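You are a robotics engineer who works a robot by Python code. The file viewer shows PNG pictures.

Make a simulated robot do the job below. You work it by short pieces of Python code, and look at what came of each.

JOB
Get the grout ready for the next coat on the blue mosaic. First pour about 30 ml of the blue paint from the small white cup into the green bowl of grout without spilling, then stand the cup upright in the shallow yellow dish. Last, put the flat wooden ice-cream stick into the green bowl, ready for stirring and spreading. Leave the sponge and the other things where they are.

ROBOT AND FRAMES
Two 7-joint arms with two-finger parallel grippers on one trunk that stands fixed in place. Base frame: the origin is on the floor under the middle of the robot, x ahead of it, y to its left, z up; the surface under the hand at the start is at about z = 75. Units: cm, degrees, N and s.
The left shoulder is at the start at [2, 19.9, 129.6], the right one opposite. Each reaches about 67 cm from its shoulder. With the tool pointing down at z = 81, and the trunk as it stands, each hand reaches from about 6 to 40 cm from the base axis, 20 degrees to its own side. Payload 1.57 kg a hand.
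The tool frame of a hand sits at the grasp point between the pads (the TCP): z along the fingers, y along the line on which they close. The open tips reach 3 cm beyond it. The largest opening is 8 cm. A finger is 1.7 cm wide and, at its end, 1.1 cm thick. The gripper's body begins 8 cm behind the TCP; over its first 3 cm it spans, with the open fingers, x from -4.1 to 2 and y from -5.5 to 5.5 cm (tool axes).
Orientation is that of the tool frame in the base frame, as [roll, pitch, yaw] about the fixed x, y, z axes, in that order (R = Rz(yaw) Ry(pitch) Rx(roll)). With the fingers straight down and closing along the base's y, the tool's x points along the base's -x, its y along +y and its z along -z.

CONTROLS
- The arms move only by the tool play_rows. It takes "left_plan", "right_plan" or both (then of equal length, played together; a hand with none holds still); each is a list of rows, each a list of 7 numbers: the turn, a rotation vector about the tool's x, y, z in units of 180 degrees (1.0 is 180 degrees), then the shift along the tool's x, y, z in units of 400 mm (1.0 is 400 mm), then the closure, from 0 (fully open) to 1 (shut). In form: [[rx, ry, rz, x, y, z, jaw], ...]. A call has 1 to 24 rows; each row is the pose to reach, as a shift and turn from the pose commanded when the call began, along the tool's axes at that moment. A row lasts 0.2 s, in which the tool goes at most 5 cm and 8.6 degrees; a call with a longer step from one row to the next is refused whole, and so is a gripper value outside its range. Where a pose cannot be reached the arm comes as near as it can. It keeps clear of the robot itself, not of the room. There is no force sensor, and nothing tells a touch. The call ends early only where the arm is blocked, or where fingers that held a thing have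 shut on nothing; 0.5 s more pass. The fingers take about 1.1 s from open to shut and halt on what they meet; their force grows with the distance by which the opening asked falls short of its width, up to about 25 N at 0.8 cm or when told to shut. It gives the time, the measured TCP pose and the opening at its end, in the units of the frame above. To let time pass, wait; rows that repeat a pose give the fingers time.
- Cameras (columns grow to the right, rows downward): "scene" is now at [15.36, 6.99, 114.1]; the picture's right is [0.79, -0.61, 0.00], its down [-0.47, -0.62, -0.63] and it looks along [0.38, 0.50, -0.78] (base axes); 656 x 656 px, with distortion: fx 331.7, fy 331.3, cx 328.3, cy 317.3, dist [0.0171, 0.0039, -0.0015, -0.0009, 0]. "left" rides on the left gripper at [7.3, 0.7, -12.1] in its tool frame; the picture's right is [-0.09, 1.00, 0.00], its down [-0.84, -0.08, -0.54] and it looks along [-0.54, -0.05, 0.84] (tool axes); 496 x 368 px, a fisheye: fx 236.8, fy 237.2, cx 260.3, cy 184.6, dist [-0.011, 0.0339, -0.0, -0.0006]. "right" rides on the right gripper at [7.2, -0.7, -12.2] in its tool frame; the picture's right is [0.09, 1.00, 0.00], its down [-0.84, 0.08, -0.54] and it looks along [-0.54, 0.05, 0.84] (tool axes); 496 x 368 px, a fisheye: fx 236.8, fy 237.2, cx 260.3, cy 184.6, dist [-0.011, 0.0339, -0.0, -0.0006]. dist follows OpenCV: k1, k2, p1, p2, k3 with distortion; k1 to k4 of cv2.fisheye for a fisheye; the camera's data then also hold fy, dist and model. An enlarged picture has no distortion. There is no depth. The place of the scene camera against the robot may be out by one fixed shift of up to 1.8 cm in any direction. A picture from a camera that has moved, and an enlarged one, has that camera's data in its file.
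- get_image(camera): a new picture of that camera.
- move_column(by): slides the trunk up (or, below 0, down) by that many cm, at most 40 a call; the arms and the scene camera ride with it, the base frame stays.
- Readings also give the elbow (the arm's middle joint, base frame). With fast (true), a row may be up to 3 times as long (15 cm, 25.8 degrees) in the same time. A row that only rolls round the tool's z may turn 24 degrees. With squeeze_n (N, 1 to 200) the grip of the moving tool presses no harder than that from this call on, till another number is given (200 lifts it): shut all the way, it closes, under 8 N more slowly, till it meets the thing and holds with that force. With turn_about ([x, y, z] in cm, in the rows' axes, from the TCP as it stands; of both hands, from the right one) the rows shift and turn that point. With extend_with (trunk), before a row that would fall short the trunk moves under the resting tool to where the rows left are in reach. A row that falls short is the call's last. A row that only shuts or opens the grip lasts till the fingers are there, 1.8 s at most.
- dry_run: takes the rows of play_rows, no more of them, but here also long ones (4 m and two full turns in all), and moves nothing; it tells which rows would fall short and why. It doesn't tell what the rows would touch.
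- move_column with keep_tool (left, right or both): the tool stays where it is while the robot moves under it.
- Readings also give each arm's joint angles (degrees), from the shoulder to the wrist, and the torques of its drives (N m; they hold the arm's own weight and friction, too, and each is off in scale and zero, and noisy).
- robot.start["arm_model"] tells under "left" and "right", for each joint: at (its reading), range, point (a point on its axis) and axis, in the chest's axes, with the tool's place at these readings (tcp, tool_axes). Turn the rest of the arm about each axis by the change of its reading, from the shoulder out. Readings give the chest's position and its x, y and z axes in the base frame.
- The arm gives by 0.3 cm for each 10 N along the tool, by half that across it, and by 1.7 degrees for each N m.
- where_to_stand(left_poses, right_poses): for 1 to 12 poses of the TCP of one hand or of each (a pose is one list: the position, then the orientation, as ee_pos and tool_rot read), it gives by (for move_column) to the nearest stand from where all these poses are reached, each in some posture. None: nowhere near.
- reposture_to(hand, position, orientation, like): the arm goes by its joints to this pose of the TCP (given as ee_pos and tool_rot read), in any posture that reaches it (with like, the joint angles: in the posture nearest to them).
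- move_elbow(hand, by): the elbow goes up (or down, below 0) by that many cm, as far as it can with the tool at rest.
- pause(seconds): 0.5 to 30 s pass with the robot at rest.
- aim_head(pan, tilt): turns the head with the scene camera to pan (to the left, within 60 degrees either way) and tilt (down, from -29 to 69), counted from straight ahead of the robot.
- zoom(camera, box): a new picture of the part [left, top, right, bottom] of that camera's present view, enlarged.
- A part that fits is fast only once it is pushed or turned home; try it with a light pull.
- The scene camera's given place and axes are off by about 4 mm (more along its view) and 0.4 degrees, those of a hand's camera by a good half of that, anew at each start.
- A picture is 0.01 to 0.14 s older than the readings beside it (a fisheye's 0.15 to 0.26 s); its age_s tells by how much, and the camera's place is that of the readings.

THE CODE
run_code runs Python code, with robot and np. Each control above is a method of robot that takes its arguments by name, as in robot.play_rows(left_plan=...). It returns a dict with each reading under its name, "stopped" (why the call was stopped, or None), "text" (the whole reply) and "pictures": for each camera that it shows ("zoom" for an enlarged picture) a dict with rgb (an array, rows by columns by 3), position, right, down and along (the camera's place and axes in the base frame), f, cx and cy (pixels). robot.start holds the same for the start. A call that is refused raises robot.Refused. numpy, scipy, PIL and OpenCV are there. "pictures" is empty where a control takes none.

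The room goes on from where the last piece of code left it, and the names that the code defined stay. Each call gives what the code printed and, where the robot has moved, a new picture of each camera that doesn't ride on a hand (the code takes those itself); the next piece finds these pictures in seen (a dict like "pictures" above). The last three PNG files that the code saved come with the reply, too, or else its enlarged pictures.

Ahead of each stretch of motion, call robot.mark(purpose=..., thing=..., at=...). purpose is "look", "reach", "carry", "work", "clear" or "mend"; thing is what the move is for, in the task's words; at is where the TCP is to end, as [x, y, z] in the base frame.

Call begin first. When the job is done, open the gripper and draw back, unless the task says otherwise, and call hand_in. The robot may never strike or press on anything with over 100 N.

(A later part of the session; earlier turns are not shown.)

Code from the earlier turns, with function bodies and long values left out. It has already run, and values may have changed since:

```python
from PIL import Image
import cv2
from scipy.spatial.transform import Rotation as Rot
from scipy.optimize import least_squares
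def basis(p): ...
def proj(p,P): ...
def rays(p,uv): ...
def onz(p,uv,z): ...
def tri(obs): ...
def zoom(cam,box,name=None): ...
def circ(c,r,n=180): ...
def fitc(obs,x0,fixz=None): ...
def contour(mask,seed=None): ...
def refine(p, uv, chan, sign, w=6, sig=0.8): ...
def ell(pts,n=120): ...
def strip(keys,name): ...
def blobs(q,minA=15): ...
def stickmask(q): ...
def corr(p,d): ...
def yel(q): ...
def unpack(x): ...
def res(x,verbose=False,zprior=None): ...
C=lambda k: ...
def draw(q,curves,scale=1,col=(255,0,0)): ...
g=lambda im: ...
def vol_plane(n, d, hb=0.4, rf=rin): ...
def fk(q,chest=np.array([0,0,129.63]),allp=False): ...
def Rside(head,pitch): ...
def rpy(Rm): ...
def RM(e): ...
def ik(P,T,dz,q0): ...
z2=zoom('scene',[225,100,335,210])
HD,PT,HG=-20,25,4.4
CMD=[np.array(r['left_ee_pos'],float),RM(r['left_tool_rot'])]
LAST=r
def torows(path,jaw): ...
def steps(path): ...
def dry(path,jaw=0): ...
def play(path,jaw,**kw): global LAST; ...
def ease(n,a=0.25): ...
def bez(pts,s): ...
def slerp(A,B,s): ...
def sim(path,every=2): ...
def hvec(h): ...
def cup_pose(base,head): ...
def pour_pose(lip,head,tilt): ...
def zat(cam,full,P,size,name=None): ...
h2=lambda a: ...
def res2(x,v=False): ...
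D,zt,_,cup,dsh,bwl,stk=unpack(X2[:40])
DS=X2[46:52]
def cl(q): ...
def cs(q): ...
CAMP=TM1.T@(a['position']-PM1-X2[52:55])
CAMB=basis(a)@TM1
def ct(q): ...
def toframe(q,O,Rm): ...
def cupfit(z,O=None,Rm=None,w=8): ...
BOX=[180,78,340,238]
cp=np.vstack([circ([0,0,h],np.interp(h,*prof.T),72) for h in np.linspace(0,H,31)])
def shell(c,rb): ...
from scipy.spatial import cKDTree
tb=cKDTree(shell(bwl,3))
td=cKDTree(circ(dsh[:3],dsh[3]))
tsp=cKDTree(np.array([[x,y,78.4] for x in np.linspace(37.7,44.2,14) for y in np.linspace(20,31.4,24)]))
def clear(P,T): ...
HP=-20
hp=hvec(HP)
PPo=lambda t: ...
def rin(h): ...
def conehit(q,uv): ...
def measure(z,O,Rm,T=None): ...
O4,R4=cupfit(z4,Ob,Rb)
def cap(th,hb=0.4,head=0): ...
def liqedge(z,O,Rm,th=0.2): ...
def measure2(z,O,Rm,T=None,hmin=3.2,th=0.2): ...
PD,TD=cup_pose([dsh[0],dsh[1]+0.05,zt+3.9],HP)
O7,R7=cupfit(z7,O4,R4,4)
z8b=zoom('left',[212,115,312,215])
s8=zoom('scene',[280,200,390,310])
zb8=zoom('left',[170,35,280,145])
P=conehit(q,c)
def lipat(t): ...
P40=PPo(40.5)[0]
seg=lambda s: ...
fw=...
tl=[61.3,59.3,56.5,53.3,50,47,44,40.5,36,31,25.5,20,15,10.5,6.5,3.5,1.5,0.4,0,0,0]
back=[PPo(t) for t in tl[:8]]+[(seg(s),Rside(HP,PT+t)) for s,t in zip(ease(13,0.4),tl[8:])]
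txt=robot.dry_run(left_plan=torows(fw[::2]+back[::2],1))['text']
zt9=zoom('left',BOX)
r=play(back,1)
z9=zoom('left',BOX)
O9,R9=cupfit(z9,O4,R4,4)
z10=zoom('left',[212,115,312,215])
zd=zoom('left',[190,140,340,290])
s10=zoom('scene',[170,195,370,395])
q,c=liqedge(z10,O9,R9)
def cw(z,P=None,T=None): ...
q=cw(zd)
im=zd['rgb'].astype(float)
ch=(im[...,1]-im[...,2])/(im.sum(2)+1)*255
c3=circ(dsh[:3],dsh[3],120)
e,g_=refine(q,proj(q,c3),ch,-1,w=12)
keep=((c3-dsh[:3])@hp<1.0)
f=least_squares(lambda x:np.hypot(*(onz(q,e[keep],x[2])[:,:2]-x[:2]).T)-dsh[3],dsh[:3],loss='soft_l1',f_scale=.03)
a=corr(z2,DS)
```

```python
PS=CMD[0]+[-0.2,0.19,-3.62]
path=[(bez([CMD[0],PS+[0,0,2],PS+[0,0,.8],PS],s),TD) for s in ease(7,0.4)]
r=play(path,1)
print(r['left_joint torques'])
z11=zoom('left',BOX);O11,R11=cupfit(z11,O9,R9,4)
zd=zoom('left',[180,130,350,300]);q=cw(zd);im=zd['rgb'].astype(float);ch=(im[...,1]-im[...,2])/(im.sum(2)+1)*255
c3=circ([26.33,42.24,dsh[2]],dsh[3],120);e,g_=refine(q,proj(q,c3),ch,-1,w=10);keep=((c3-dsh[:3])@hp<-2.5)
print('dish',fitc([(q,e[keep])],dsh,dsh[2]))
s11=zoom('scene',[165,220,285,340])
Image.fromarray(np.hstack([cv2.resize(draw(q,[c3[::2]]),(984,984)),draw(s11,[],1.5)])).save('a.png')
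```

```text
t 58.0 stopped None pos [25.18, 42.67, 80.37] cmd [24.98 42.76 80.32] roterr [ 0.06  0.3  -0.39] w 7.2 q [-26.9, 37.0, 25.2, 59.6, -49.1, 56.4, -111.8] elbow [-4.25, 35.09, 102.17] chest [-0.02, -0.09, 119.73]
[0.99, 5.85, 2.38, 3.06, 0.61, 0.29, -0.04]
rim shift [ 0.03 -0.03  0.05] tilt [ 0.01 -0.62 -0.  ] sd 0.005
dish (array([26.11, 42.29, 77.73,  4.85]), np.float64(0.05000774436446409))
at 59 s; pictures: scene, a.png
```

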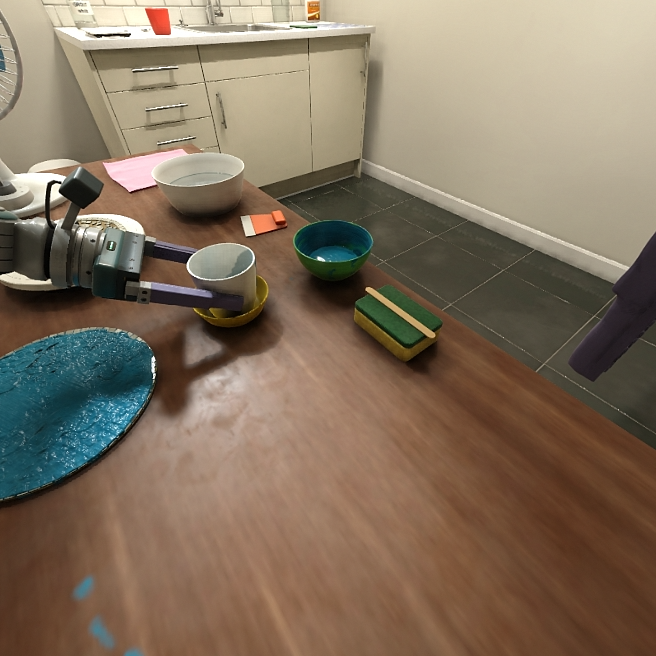

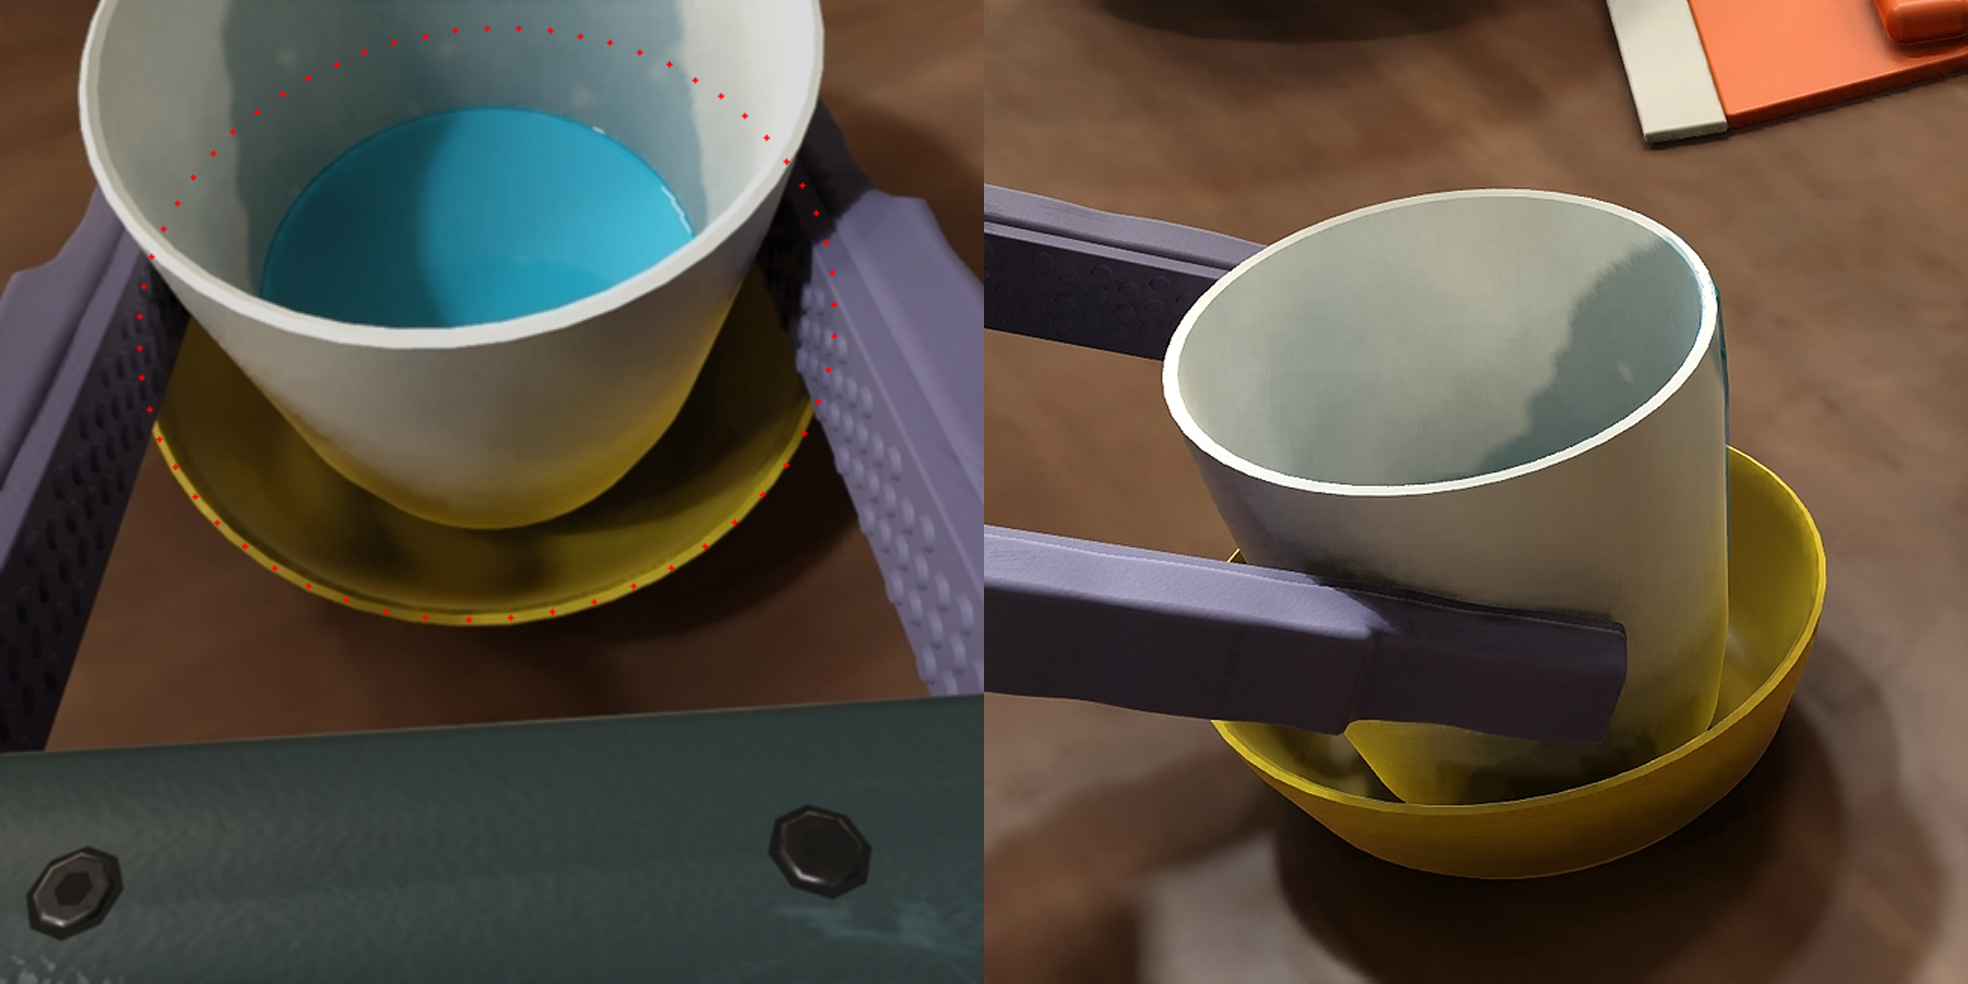

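```python
PS2=CMD[0]+[0,0,-0.15]
r=play([(PS2,TD)],1)
robot.mark(purpose='clear',thing='small white cup',at=(PS2-5*TD[:,2]).round(1).tolist())
r=play([(PS2,TD)],0)
z12=zoom('left',BOX);O12,R12=cupfit(z12,O9,R9,8);measure2(z12,O12,R12,hmin=0)
cb=CMD[0]+CMD[1]@O12;print('cup base',cb)
tc=cKDTree(cp+cb)
def handpts(w):
    f=np.array([[x,s*(w/2+y),z] for x in (-.8,0,.8) for s in (-1,1) for y in (0,1.3) for z in np.linspace(-8,3,23)])
    b=np.array([[x,y,z] for x in np.linspace(-4.5,2.5,6) for y in np.linspace(-6,6,9) for z in (-8,-11,-14)]);return np.vstack([f,b])
def hclear(P,T,w):
    pts=handpts(w)@T.T+P;return np.array([t.query(pts)[0].min() for t in (tc,td,tb,tsp)])
TS=Rside(-90,90);PSt=np.array([40.96,20.15+3.8,78.15+2.95]);PH=PSt+[0,0,3]
n=24;sp=ease(n,0.3);sr=np.r_[np.zeros(7),ease(16,0.25),1];wj=np.interp(np.arange(n),[13,21],[8,2.6])
B=[PS2,PS2-11*TD[:,2],PS2-10*hp+[0,0,16],[30,30,94],PH+[0,0,7],PH]
dense=np.array([bez(B,s) for s in np.linspace(0,1,600)]);arc=np.r_[0,np.cumsum(np.linalg.norm(np.diff(dense,axis=0),axis=1))]
sp=ease(n,0.48)
path=[(np.array([np.interp(s*arc[-1],arc,dense[:,k]) for k in range(3)]),slerp(TD,TS,b)) for s,b in zip(sp,sr)]
for (P,T),w in zip(path,wj): print(P,hclear(P,T,w))
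sim(path,4);dry(path,1-wj/8)
def release(head,roll,d=2.3,hlow=1.25,gap=0.2,low=np.array([-7.4,0,2.95])):
    ang=np.degrees(np.arctan2(bwl[2]-zt+gap-hlow,5.58+d));T=Rside(head,90-ang)@Rot.from_euler('x',roll,degrees=True).as_matrix()
    return np.array([bwl[0],bwl[1]+.1,zt+hlow])-d*hvec(head)-T@low,T
for head in (-70,-50,-30,0):
  for roll in (0,-10,10,20):
    P,T=release(head,roll);print(head,roll,P,round(np.linalg.norm(P-21*T[:,2]-[2,19.8,119.7]),1))
```

```text
t 59.0 stopped None pos [25.19, 42.73, 80.27] cmd [24.98 42.76 80.17] roterr [ 0.07  0.19 -0.4 ] w 7.2 q [-26.3, 37.1, 25.1, 58.8, -49.1, 56.8, -112.1] elbow [-3.88, 35.0, 102.15] chest [-0.01, -0.08, 119.73]
t 60.0 stopped None pos [25.08, 42.76, 80.26] cmd [24.98 42.76 80.17] roterr [0.11 0.17 0.19] w 8.02 q [-26.5, 36.7, 25.2, 59.2, -49.1, 56.2, -112.1] elbow [-4.38, 35.21, 101.69] chest [-0.01, -0.08, 119.72]
rim shift [ 0.08 -0.03  0.14] tilt [ 0.29 -0.53 -0.  ] sd 0.006
head -5.03 axis level 2.49 out [28.4 28.3 28.2 28.3]
cup base [26.4  42.26 75.28]
[24.85 42.81 80.24] [ 0.29  0.57  8.75 13.03]
[24.46 42.95 80.45] [ 0.28  0.75  9.15 13.46]
[23.82 43.18 80.82] [ 0.3   1.12  9.8  14.18]
[22.97 43.48 81.41] [ 0.3   1.73 10.71 15.15]
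[21.94 43.82 82.27] [ 0.45  2.56 11.85 16.37]
[20.84 44.12 83.51] [ 0.83  3.81 13.16 17.76]
[19.85 44.2  85.25] [ 1.8   5.6  14.51 19.17]
[19.47 43.68 87.43] [ 3.06  7.74 15.4  20.18]
[20.18 42.29 89.49] [ 4.74  9.8  15.19 20.14]
[21.78 40.33 90.93] [ 6.57 11.07 14.1  19.16]
[23.91 38.07 91.8 ] [ 7.29 11.9  12.74 17.73]
[26.4  35.64 92.18] [ 7.64 12.48 11.49 15.38]
[28.98 33.27 92.15] [ 9.2  13.14 10.6  13.25]
[31.39 31.16 91.81] [11.31 14.2  10.01 11.65]
[33.59 29.33 91.24] [12.98 14.93  9.66 10.6 ]
[35.55 27.77 90.5 ] [13.61 15.64  9.55  9.52]
[37.24 26.48 89.62] [14.19 16.11  9.68  8.12]
[38.64 25.47 88.62] [14.71 16.45  9.92  6.88]
[39.71 24.74 87.53] [15.22 16.61 10.14  5.83]
[40.41 24.28 86.44] [15.58 16.62 10.25  4.8 ]
[40.78 24.05 85.46] [15.71 16.58 10.26  3.95]
[40.93 23.97 84.71] [15.66 16.55 10.21  3.3 ]
[40.96 23.95 84.25] [15.51 16.43 10.17  2.85]
[40.96 23.95 84.1 ] [15.42 16.4  10.16  2.7 ]
3 [23.  43.5 81.4] tip [25.5 42.6 80.1] cam [15. 46. 93.] wr [ 5. 50. 90.] [ -32.   37.   29.   62.  -47.   58. -113.] 0.0 [ -6.  35. 103.]
7 [19.5 43.7 87.4] tip [22.  42.7 86.1] cam [12. 46. 99.] wr [ 2. 50. 97.] [ -52.   36.   41.   82.  -45.   56. -104.] 0.0 [-11.  35. 107.]
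11 [26.4 35.6 92.2] tip [28.4 34.5 90.3] cam [ 21.  36. 105.] wr [ 12.  44. 106.] [-66.  55.  44. 114. -70.  36. -70.] 0.0 [ -8.  41. 113.]
15 [35.6 27.8 90.5] tip [36.6 26.8 87.9] cam [ 33.  25. 104.] wr [ 28.  34. 109.] [-66. 109.  34. 107. -82.  28. -38.] 0.0 [ 11.  42. 121.]
19 [40.4 24.3 86.4] tip [40.6 24.  83.5] cam [40. 18. 99.] wr [ 39.  26. 107.] [-66. 147.  20.  91. -54.  27. -58.] 3.2 [ 22.  32. 126.]
23 [41.  24.  84.1] tip [41.  24.  81.1] cam [40. 17. 96.] wr [ 41.  24. 105.] [-66. 147.  20.  93. -63.  28. -55.] 6.02 [ 22.  32. 126.]
steps (np.float64(3.499314836019478), np.float64(7.716885715052216))
every row is in reach
-70 0 [43.58 38.17 82.46] 50.9
-70 -10 [44.07 38.33 82.42] 54.7
-70 10 [43.11 37.98 82.42] 47.3
-70 20 [42.66 37.75 82.31] 44.1
-50 0 [44.39 38.64 82.46] 48.5
-50 -10 [44.8  38.95 82.42] 52.5
-50 10 [44.01 38.29 82.42] 44.9
-50 20 [43.68 37.93 82.31] 41.7
-30 0 [45.   39.36 82.46] 46.2
-30 -10 [45.27 39.79 82.42] 49.9
-30 10 [44.76 38.9  82.42] 43.0
-30 20 [44.57 38.44 82.31] 40.5
0 0 [45.36 40.71 82.46] 43.5
0 -10 [45.38 41.22 82.42] 45.9
0 10 [45.38 40.2  82.42] 41.9
0 20 [45.44 39.7  82.31] 41.3
at 60 s; pictures: scene, 112_zoom.png
```

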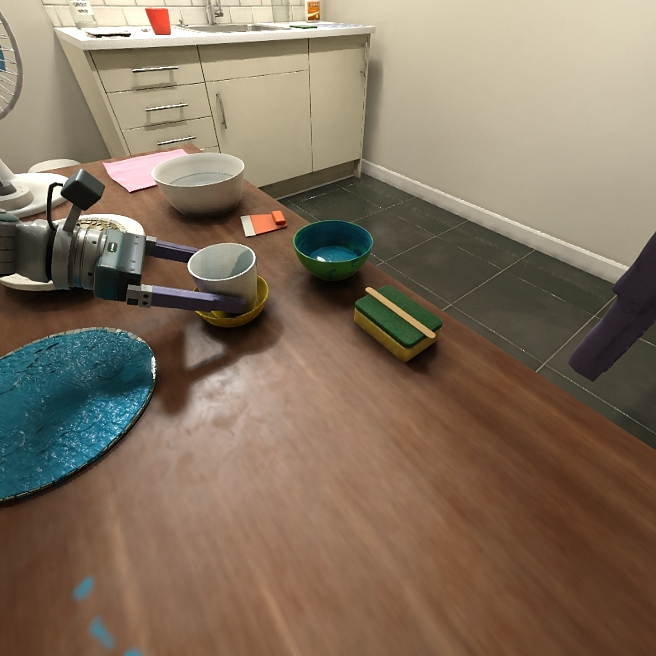

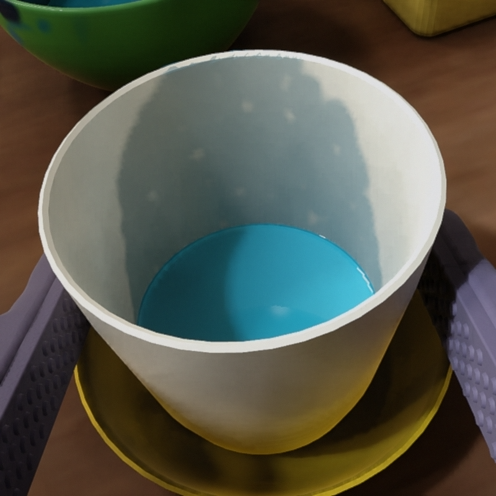

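```python
PR,TR=release(-45,14)
full=path[1::2]+[(PSt,TS),(PSt+[0,0,5],TS),(PR+[-1,-3,6],slerp(TS,TR,.7)),(PR+[0,0,4],TR),(PR,TR),(PR-8*TR[:,2],TR)]
txt=robot.dry_run(left_plan=torows(full,0))['text'];print(txt)
if 'every row' in txt:
    robot.mark(purpose='reach',thing='flat wooden ice-cream stick',at=PSt.round(1).tolist())
    r=play(path,1-wj/8)
    L13=robot.get_image(camera='left')['pictures']['left']
    z13=zoom('left',[190,70,330,230]);s13=zoom('scene',[335,235,465,365])
    Image.fromarray(draw(L13,[],2)).save('a.png');Image.fromarray(draw(z13,[],2)).save('b.png');Image.fromarray(draw(s13,[],2)).save('c.png')
```

```text
every row is in reach
t 65.5 stopped None pos [41.07, 23.77, 84.13] cmd [40.96 23.95 84.1 ] roterr [ 0.1 -0.  -0.3] w 2.59 q [50.4, 30.0, -49.9, 63.5, -127.5, 89.0, -68.6] elbow [19.85, 30.05, 106.98] chest [0.05, 0.1, 119.61]
at 65 s; pictures: scene, a.png, b.png, c.png
```

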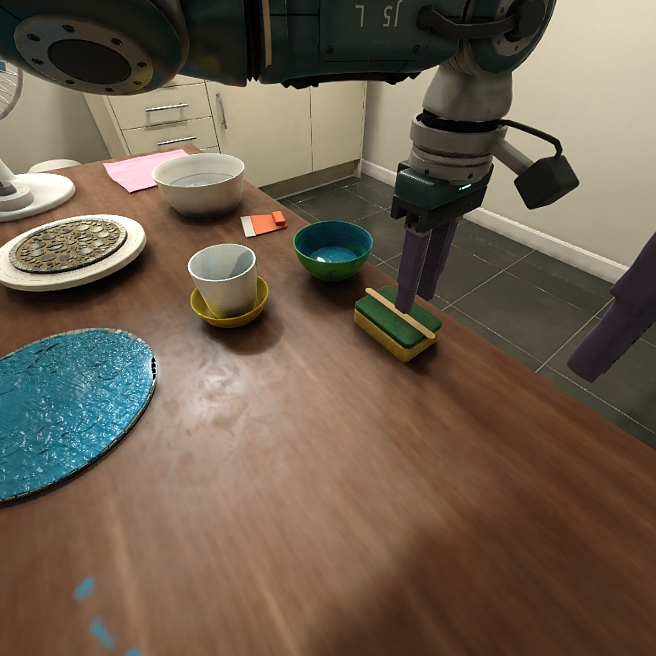

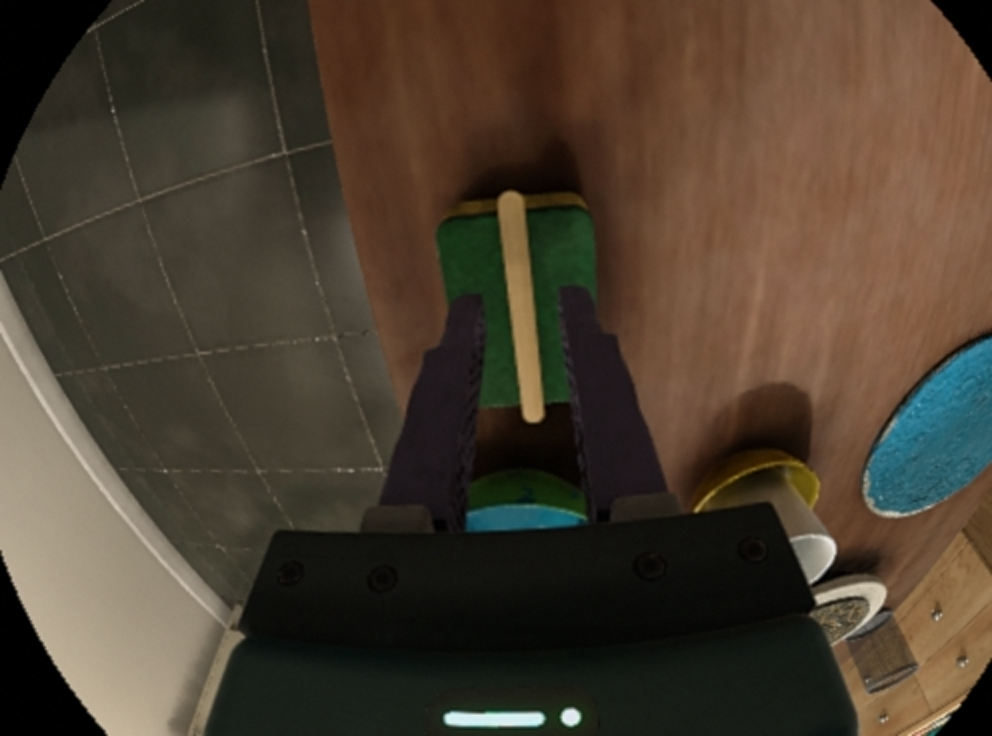

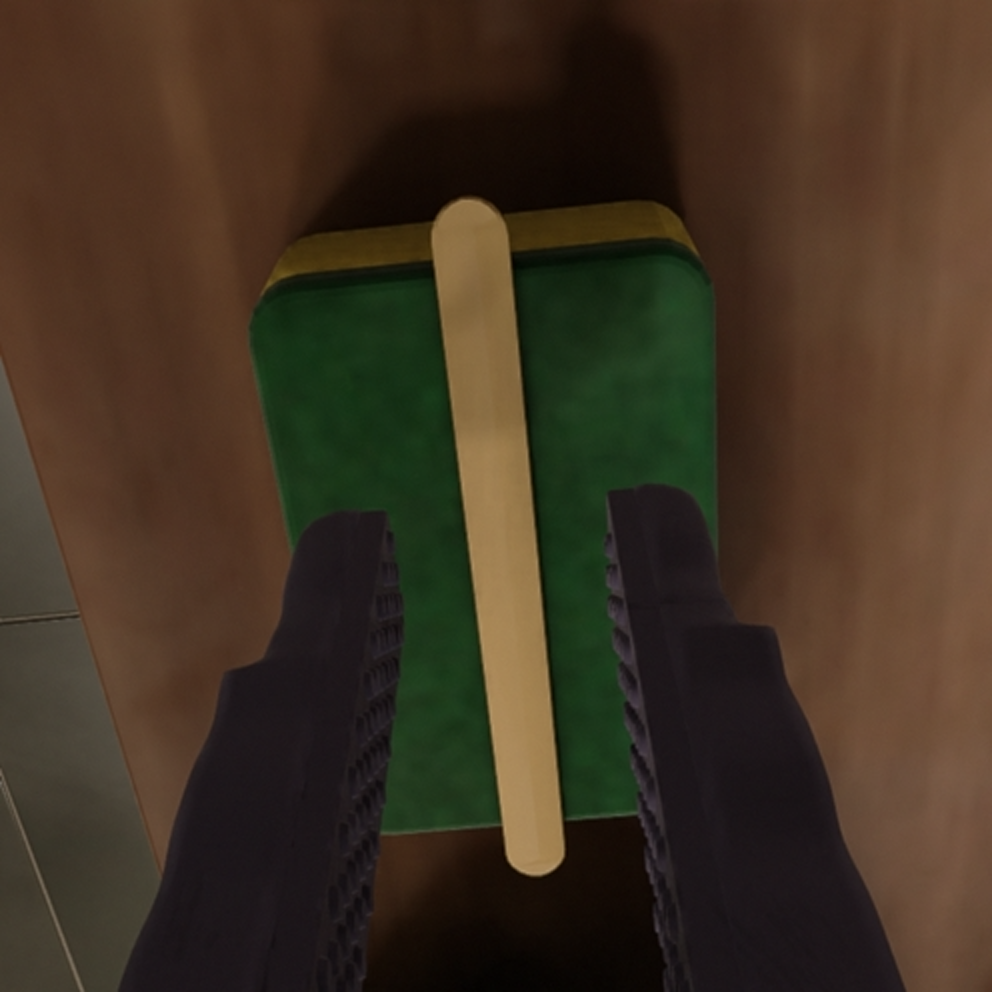

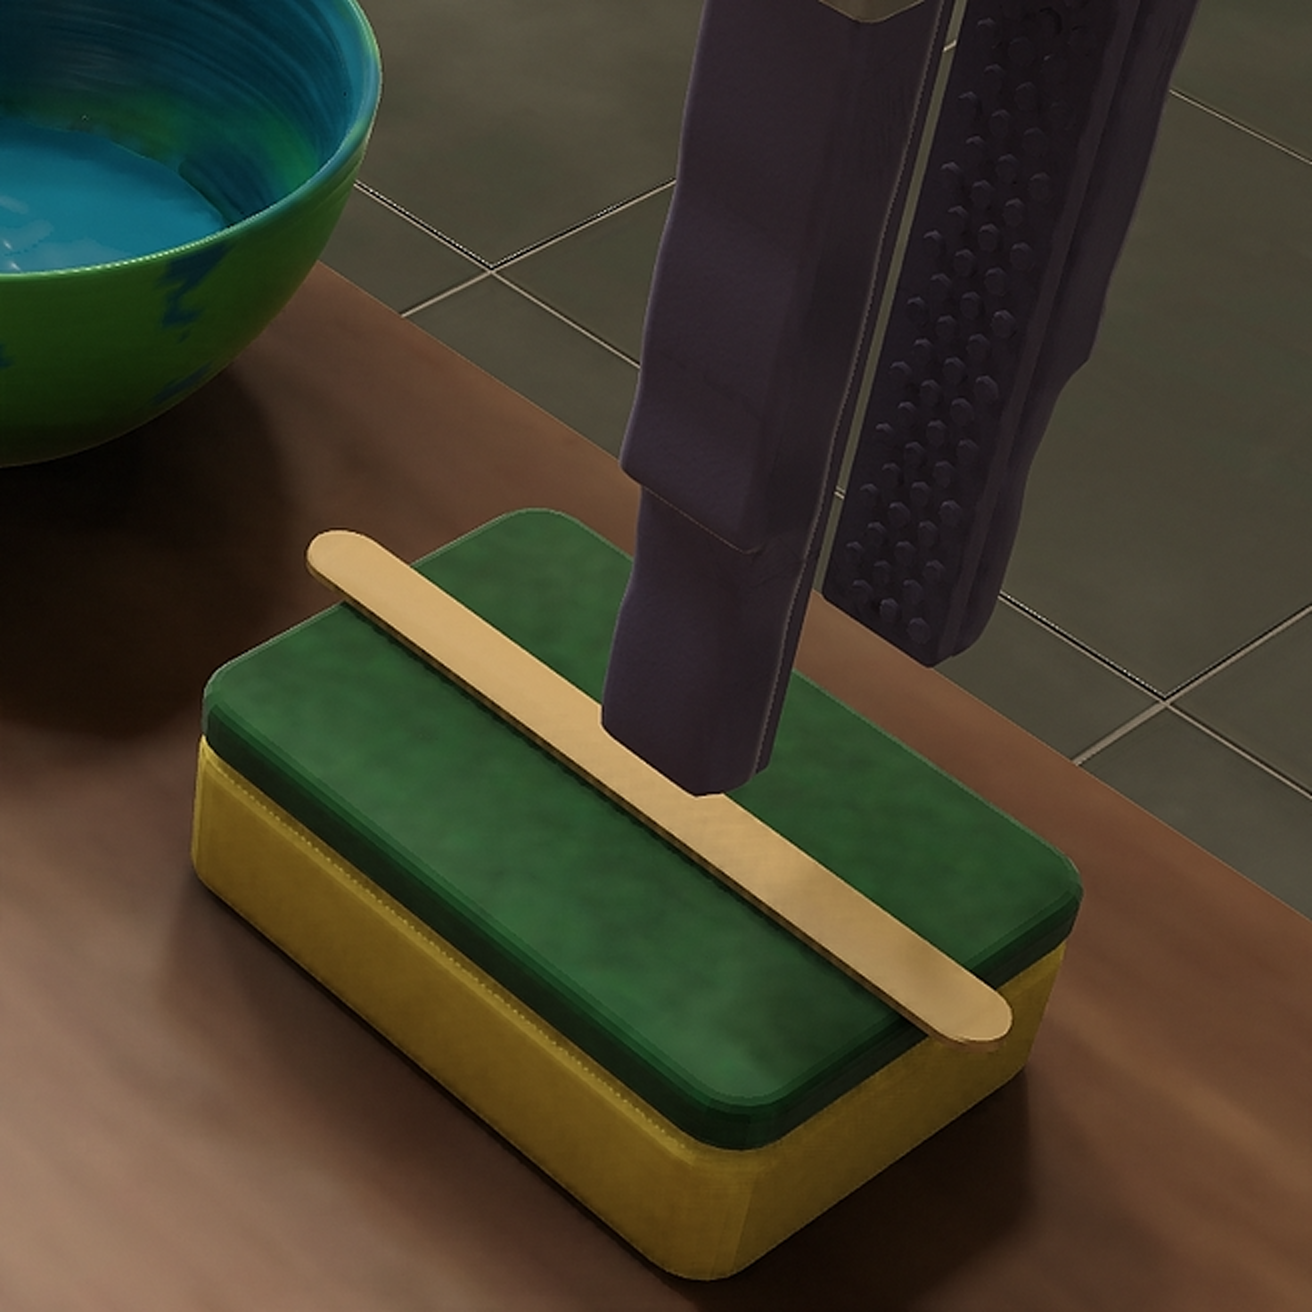

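```python
TM=RM(LAST['left_tool_rot'])
a=cw(z13,CMD[0],CMD[1]);b0=cs(s13)
oa=h2([(386,512),(609,491),(467,199),(537,876)]);ob=h2([(932,667),(768,768),(1003,1033),(316,537)])
for u,v in zip(oa,ob): print(tri([(a,u),(b0,v)]))
def f(x):
    b=corr(b0,x[:6]);tips=np.array([CMD[0]+CMD[1]@[sx*x[6],sy*1.3,x[7]] for sx,sy in ((1,-1),(1,1),(-1,-1))]);E=np.array([[x[8],x[9],x[12]],[x[10],x[11],x[12]]])
    return np.r_[x[:3]/.2,x[3:6]/.2,(x[6]-.77)/.03,(x[7]-2.95)/.05,(proj(a,np.vstack([tips[:2],E]))-oa).ravel(),(proj(b,np.vstack([tips[:2],E,tips[2:]]))-np.vstack([ob,h2([(822,593)])])).ravel()/1.5]
rr=least_squares(f,np.r_[np.zeros(6),.77,2.95,stk]);print(rr.x,rr.fun);print(np.sqrt(np.diag(np.linalg.inv(rr.jac.T@rr.jac))))
print('tip above stick top',CMD[0][2]-rr.x[7]-rr.x[12])
```

```text
(array([42.34, 23.12, 81.14]), [array([-1. , -3.5]), array([-3.1, -2.7])])
(array([39.59, 23.1 , 81.15]), [array([-0.7, -3.1]), array([-2.7, -2.5])])
(array([41.08, 20.21, 78.29]), [array([-0.2, -0.7]), array([-0.9, -0.5])])
(array([41.07, 31.53, 78.19]), [array([ 0. , -0.3]), array([-0.4, -0.4])])
[ 0.04  0.16 -0.   -0.03  0.02 -0.02  0.78  2.92 41.08 20.27 41.04 31.53 78.27] [ 0.18  0.8  -0.02 -0.17  0.1  -0.11  0.44 -0.51  2.36 -1.32 -3.25 -0.01 -0.08  1.14  0.81  0.93 -1.94 -0.42  0.77 -1.94  0.76  1.62  1.21  0.12 -0.73  0.62]
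[0.14 0.12 0.14 0.16 0.17 0.16 0.01 0.04 0.03 0.03 0.03 0.06 0.07]
tip above stick top 2.9077756674886643
at 65 s; pictures: none, as the robot has not moved
```

```python
PSt=np.array([41.05,24.0,CMD[0][2]-3.14]);P0=CMD[0].copy()
r=play([(P0+(PSt-P0)*s,TS) for s in ease(6,0.4)],1-np.linspace(2.6,2.0,6)/8)
print(r['left_joint torques'])
s14=zoom('scene',[350,270,460,380])
r=play([(PSt,TS)],1,squeeze_n=10)
print(r['left_joint torques'])
s15=zoom('scene',[350,270,460,380]);z15=zoom('left',[190,70,330,230])
Image.fromarray(g(np.hstack([s14['rgb'],s15['rgb']]))).save('a.png');Image.fromarray(g(draw(z15,[],2))).save('b.png')
```

```text
t 66.8 stopped None pos [41.03, 23.9, 81.11] cmd [41.05 24.   80.96] roterr [ 0.   0.1 -0.3] w 1.97 q [49.4, 27.0, -51.3, 55.6, -128.3, 82.9, -71.7] elbow [19.87, 28.82, 106.7] chest [0.06, 0.11, 119.62]
[7.65, 1.33, 1.31, 2.41, -0.24, -0.2, -0.03]
t 68.0 stopped None pos [41.06, 23.88, 81.07] cmd [41.05 24.   80.96] roterr [-0.  -0.1 -0.2] w 0.93 q [49.3, 27.0, -51.3, 55.7, -128.4, 82.7, -71.5] elbow [19.87, 28.82, 106.7] chest [0.06, 0.11, 119.61]
[8.46, 0.72, 1.63, 2.03, -0.15, -0.1, -0.05]
at 68 s; pictures: scene, a.png, b.png
```

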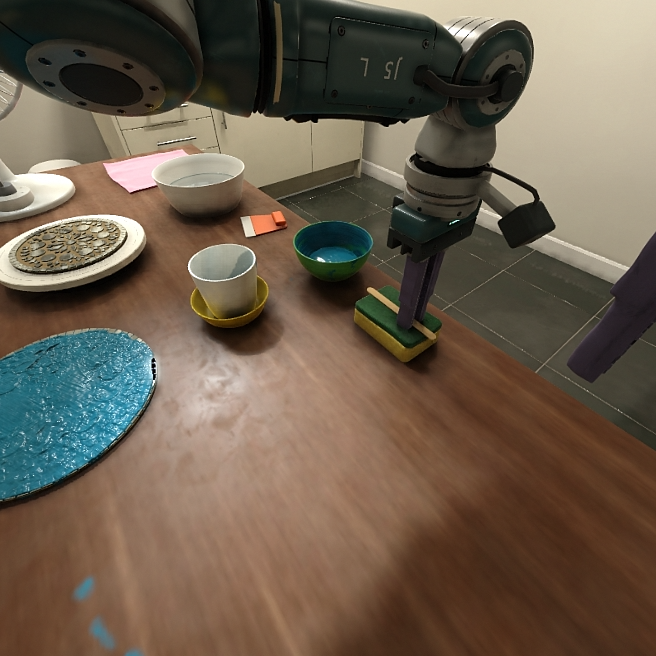

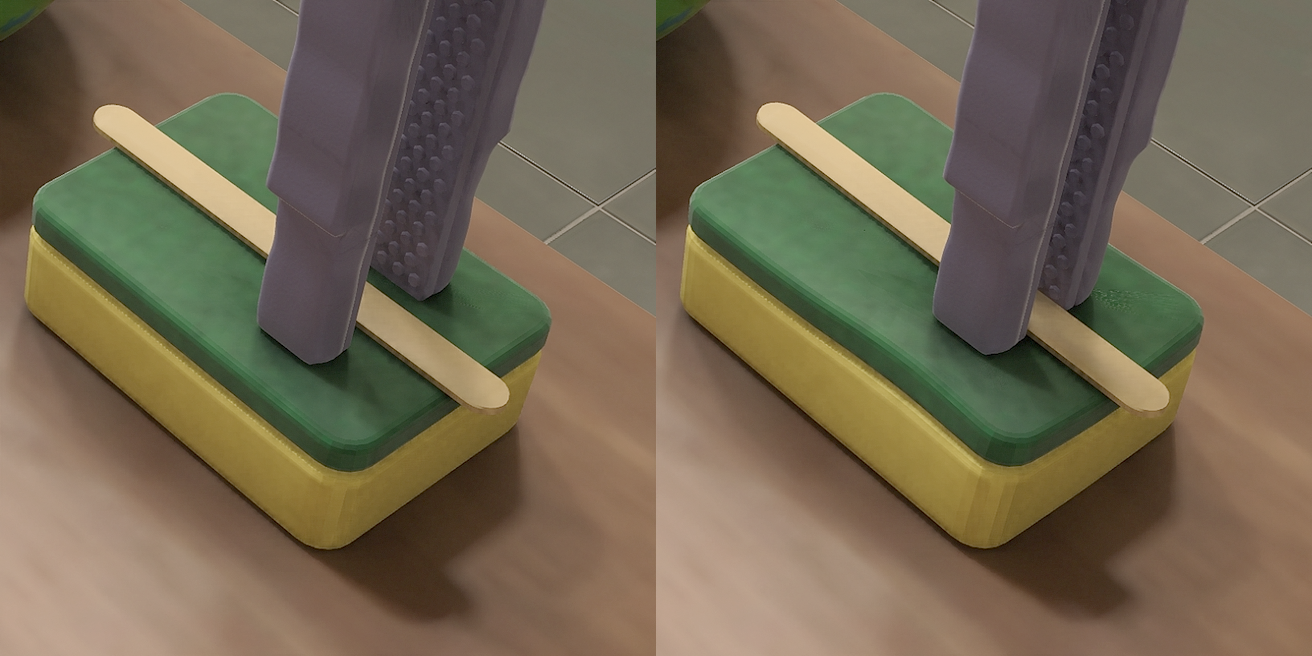

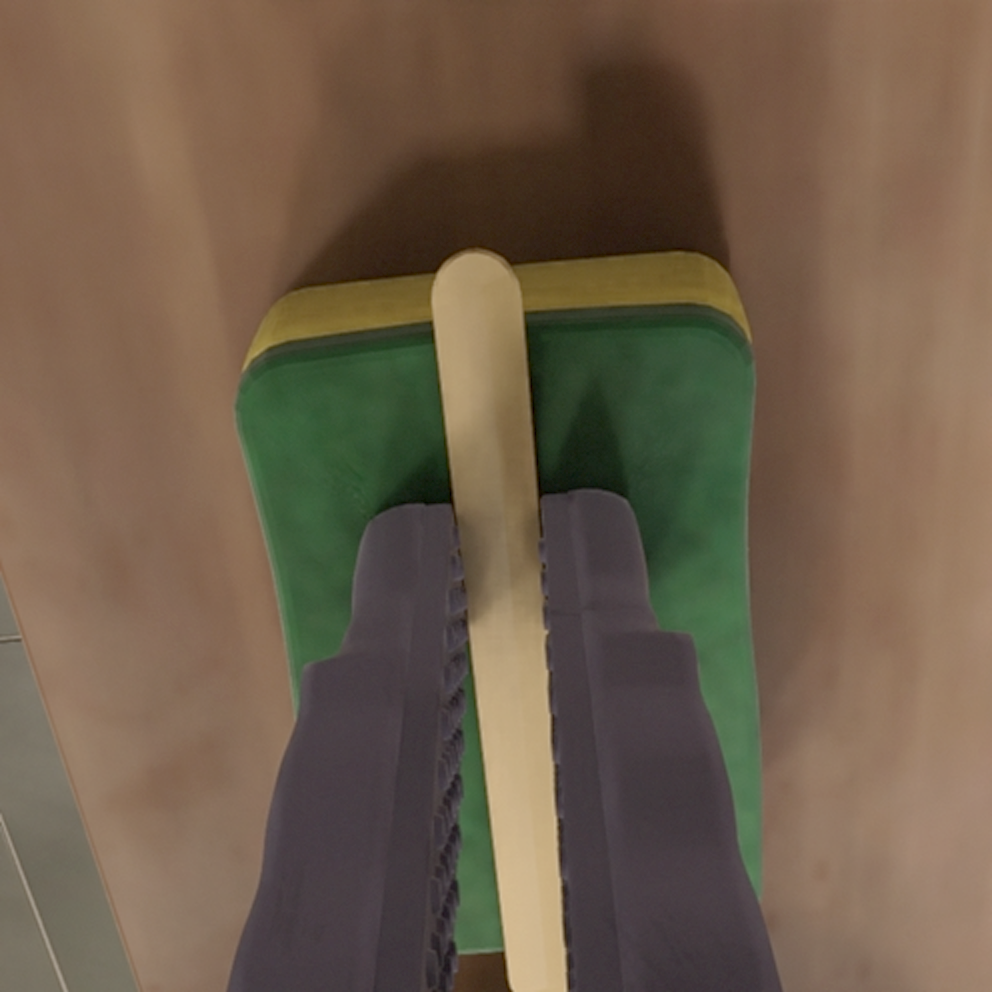

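```python
robot.mark(purpose='carry',thing='flat wooden ice-cream stick into the green bowl',at=PR.round(1).tolist())
PU=PSt+[0,1.2,4.8]
r=play([(bez([PSt,PSt+[0,0,2],PSt+[0,0,4],PU],s),TS) for s in ease(7,0.45)],1)
s16=zoom('scene',[335,235,465,365]);z16=zoom('left',[180,85,340,245])
Image.fromarray(g(draw(s16,[],2))).save('a.png');Image.fromarray(g(draw(z16,[],2))).save('b.png')
```

```text
t 69.7 stopped None pos [41.11, 25.22, 85.78] cmd [41.05 25.2  85.76] roterr [ 0.   0.  -0.1] w 0.92 q [51.9, 32.7, -49.8, 65.4, -125.3, 90.9, -69.1] elbow [19.87, 31.28, 108.09] chest [0.05, 0.1, 119.61]
at 70 s; pictures: scene, a.png, b.png
```

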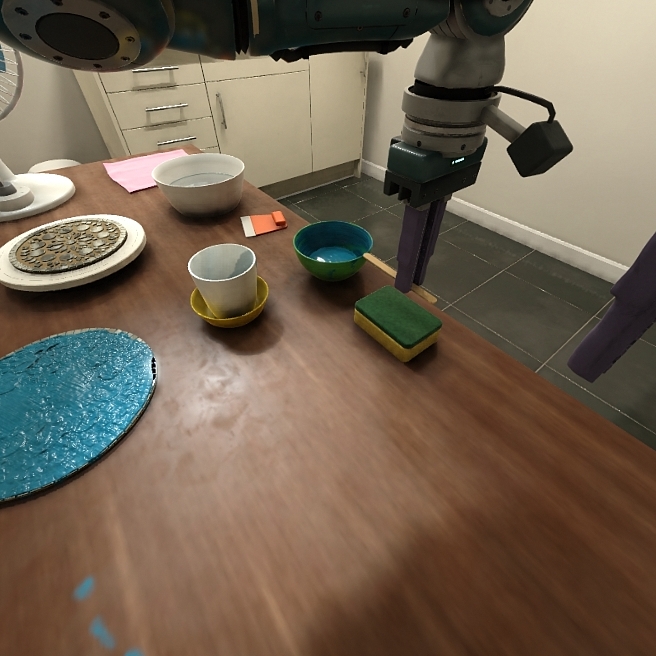

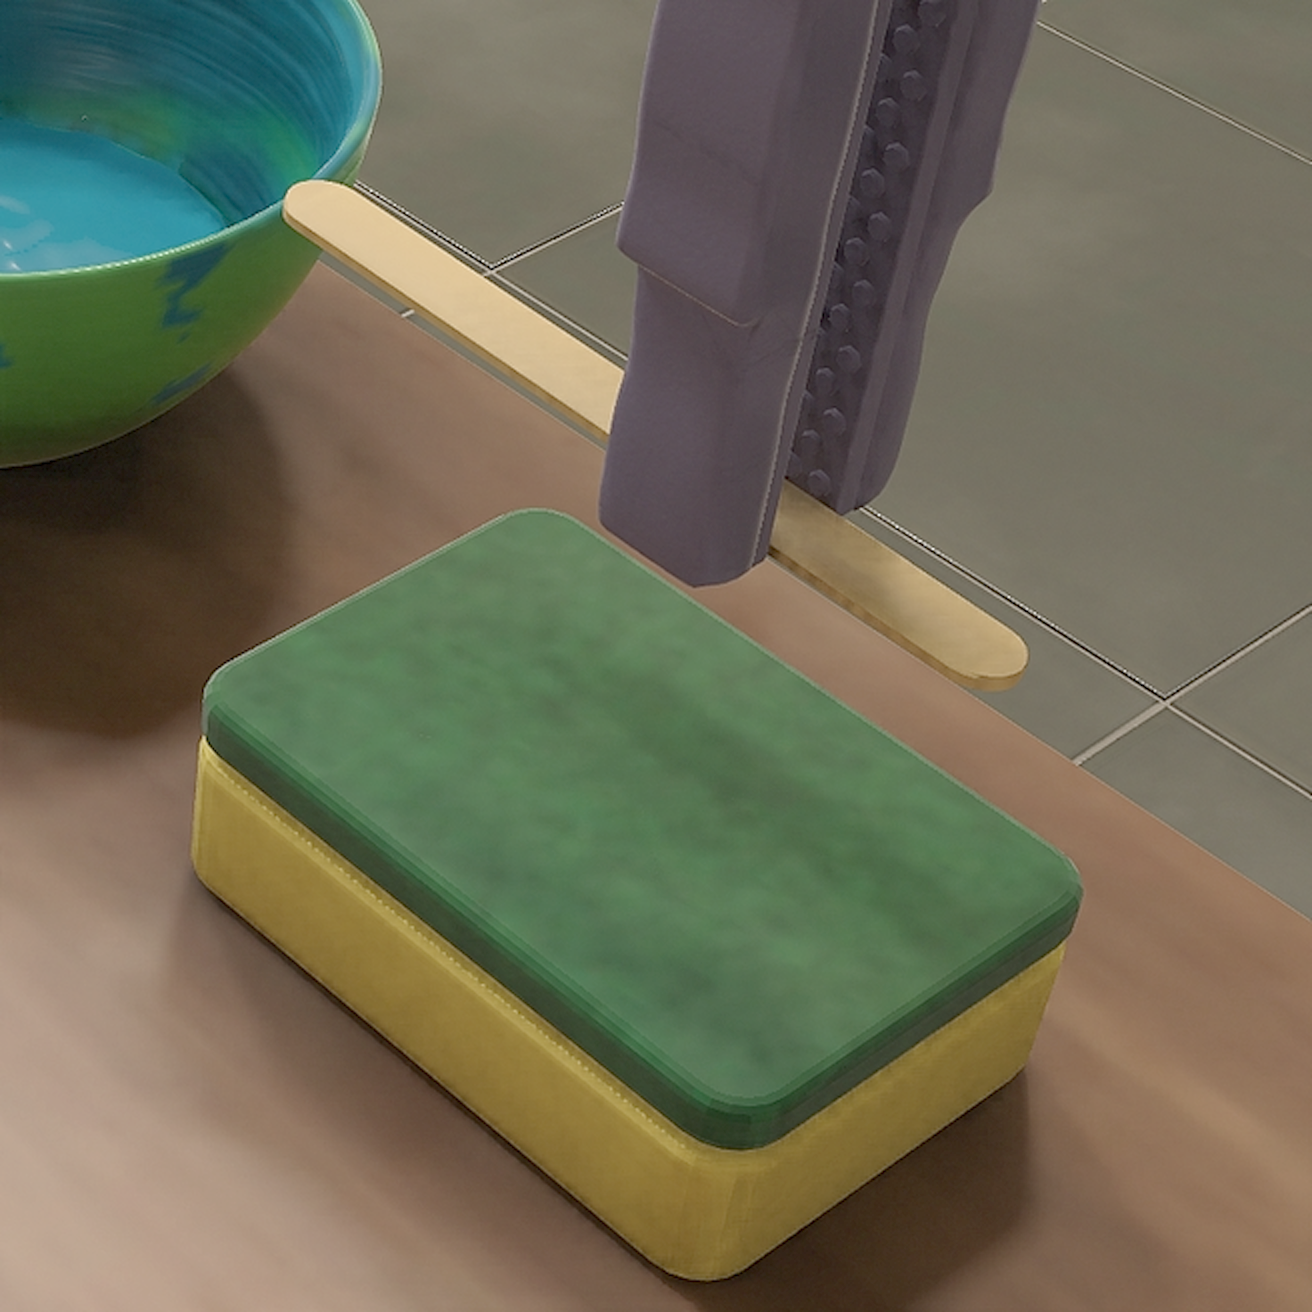

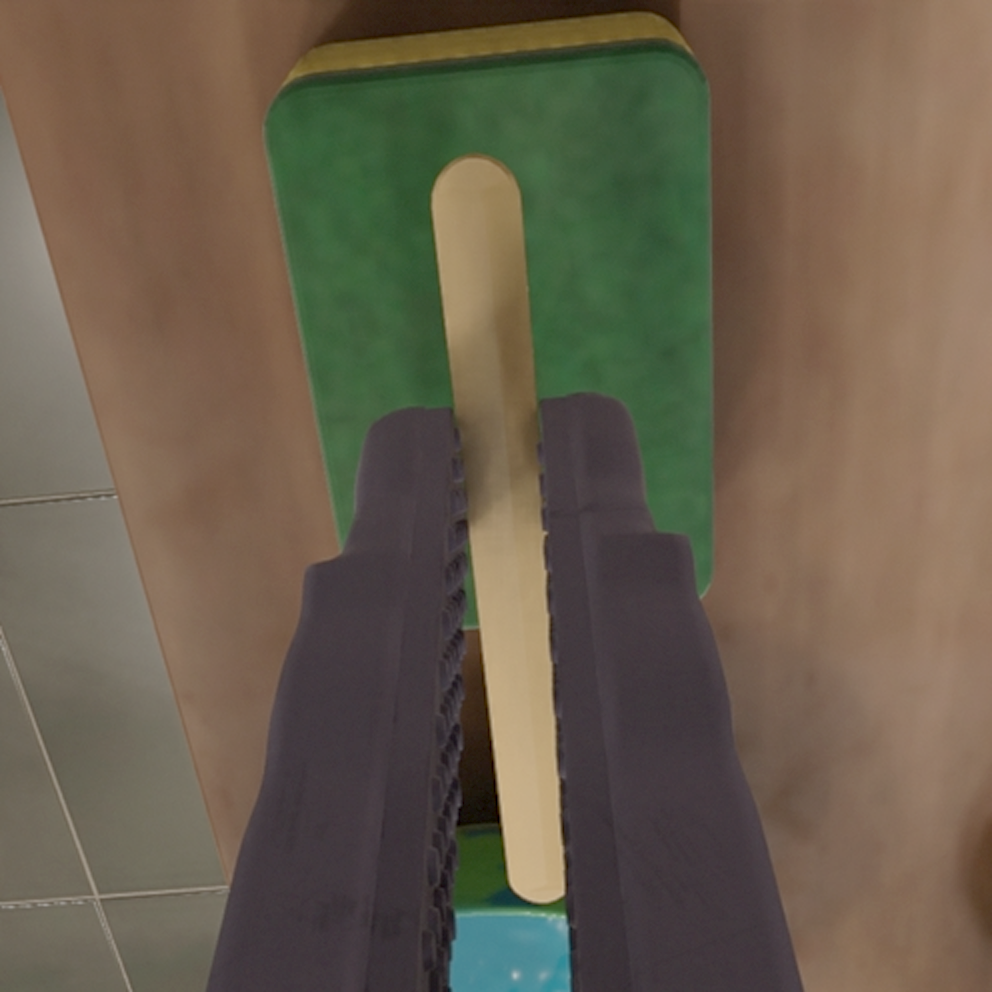

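```python
a=cw(z16);b=corr(cs(s16),rr.x[:6])
E=[tri([(a,u),(b,v)]) for u,v in zip(h2([(473,157),(541,903)]),h2([(1018,670),(294,187)]))]
ET=np.array([CMD[1].T@(e[0]-CMD[0]) for e in E]);print(E,ET)
bc=np.array([42.7,40.8])
bprof=np.array([(0.6,2.7),(1.0,3.25),(1.58,3.86),(2,4.25),(3,4.85),(4,5.25),(5.5,5.58)])
tin=cKDTree(np.vstack([circ([*bc,zt+h],np.interp(h,*bprof.T),360) for h in np.linspace(.6,5.5,50)]+[circ([*bc,80.5],5.72,360)]))
stp=np.array([ET[0]+(ET[1]-ET[0])*s+[0,y,0.2] for s in np.linspace(0,1,60) for y in (-.47,0,.47)])
PR,TR=release(-42,12,d=2.1,hlow=1.4,gap=0.35,low=ET[1]+[0,0,.2])
n=18;sp=ease(n,0.4);sr=np.r_[0,ease(13,0.3),np.ones(4)]
path=[(bez([PU,PU+[0,4,2],PR+[0,-1,6.5],PR+[0,0,2],PR],s),slerp(TS,TR,t)) for s,t in zip(sp,sr)]
cl_=np.array([(tin.query(stp@T.T+P)[0].min(),tin.query(handpts(1)@T.T+P)[0].min()) for P,T in path]);print(cl_.T)
print('open',tin.query(handpts(1.8)@TR.T+PR)[0].min(),steps(path))
txt=robot.dry_run(left_plan=torows(path+[(PR-8*TR[:,2],TR)],1))['text'];print(txt)
if 'every row' in txt and cl_.min()>0.1 and cl_[:12].min()>0.8:
    r=play(path,1)
    s17=zoom('scene',[275,180,395,300]);z17=zoom('left',[160,70,360,270])
    Image.fromarray(g(draw(s17,[],2))).save('a.png');Image.fromarray(g(draw(cw(z17),[circ([*bc,80.5],5.72,60)],2))).save('b.png')
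```

```text
[(array([41.01, 21.42, 83.  ]), [array([-0.1, -0.4]), array([-0.5, -0.4])]), (array([41.14, 32.72, 83.03]), [array([-0.1, -0.9]), array([-0.6, -1.1])])] [[ 3.78  0.04  2.76]
 [-7.52 -0.09  2.73]]
[[3.33 3.22 3.03 2.85 2.73 2.63 2.77 2.96 3.   2.83 2.43 1.9  1.38 0.91 0.55 0.32 0.17 0.12]
 [9.27 8.99 8.51 7.81 6.91 5.9  4.94 4.15 3.41 2.64 1.93 1.36 0.86 0.49 0.18 0.12 0.16 0.11]]
open 0.03139883392825305 (np.float64(1.8601397305273923), np.float64(6.581220036157089))
every row is in reach
t 73.5 stopped None pos [44.29, 38.1, 82.67] cmd [44.41 38.19 82.63] roterr [ 0.02 -0.11 -0.05] w 0.92 q [30.1, 44.8, -22.5, 55.6, -111.4, 53.6, -56.4] elbow [13.1, 36.16, 105.42] chest [0.06, -0.11, 119.59]
at 74 s; pictures: scene, a.png, b.png
```

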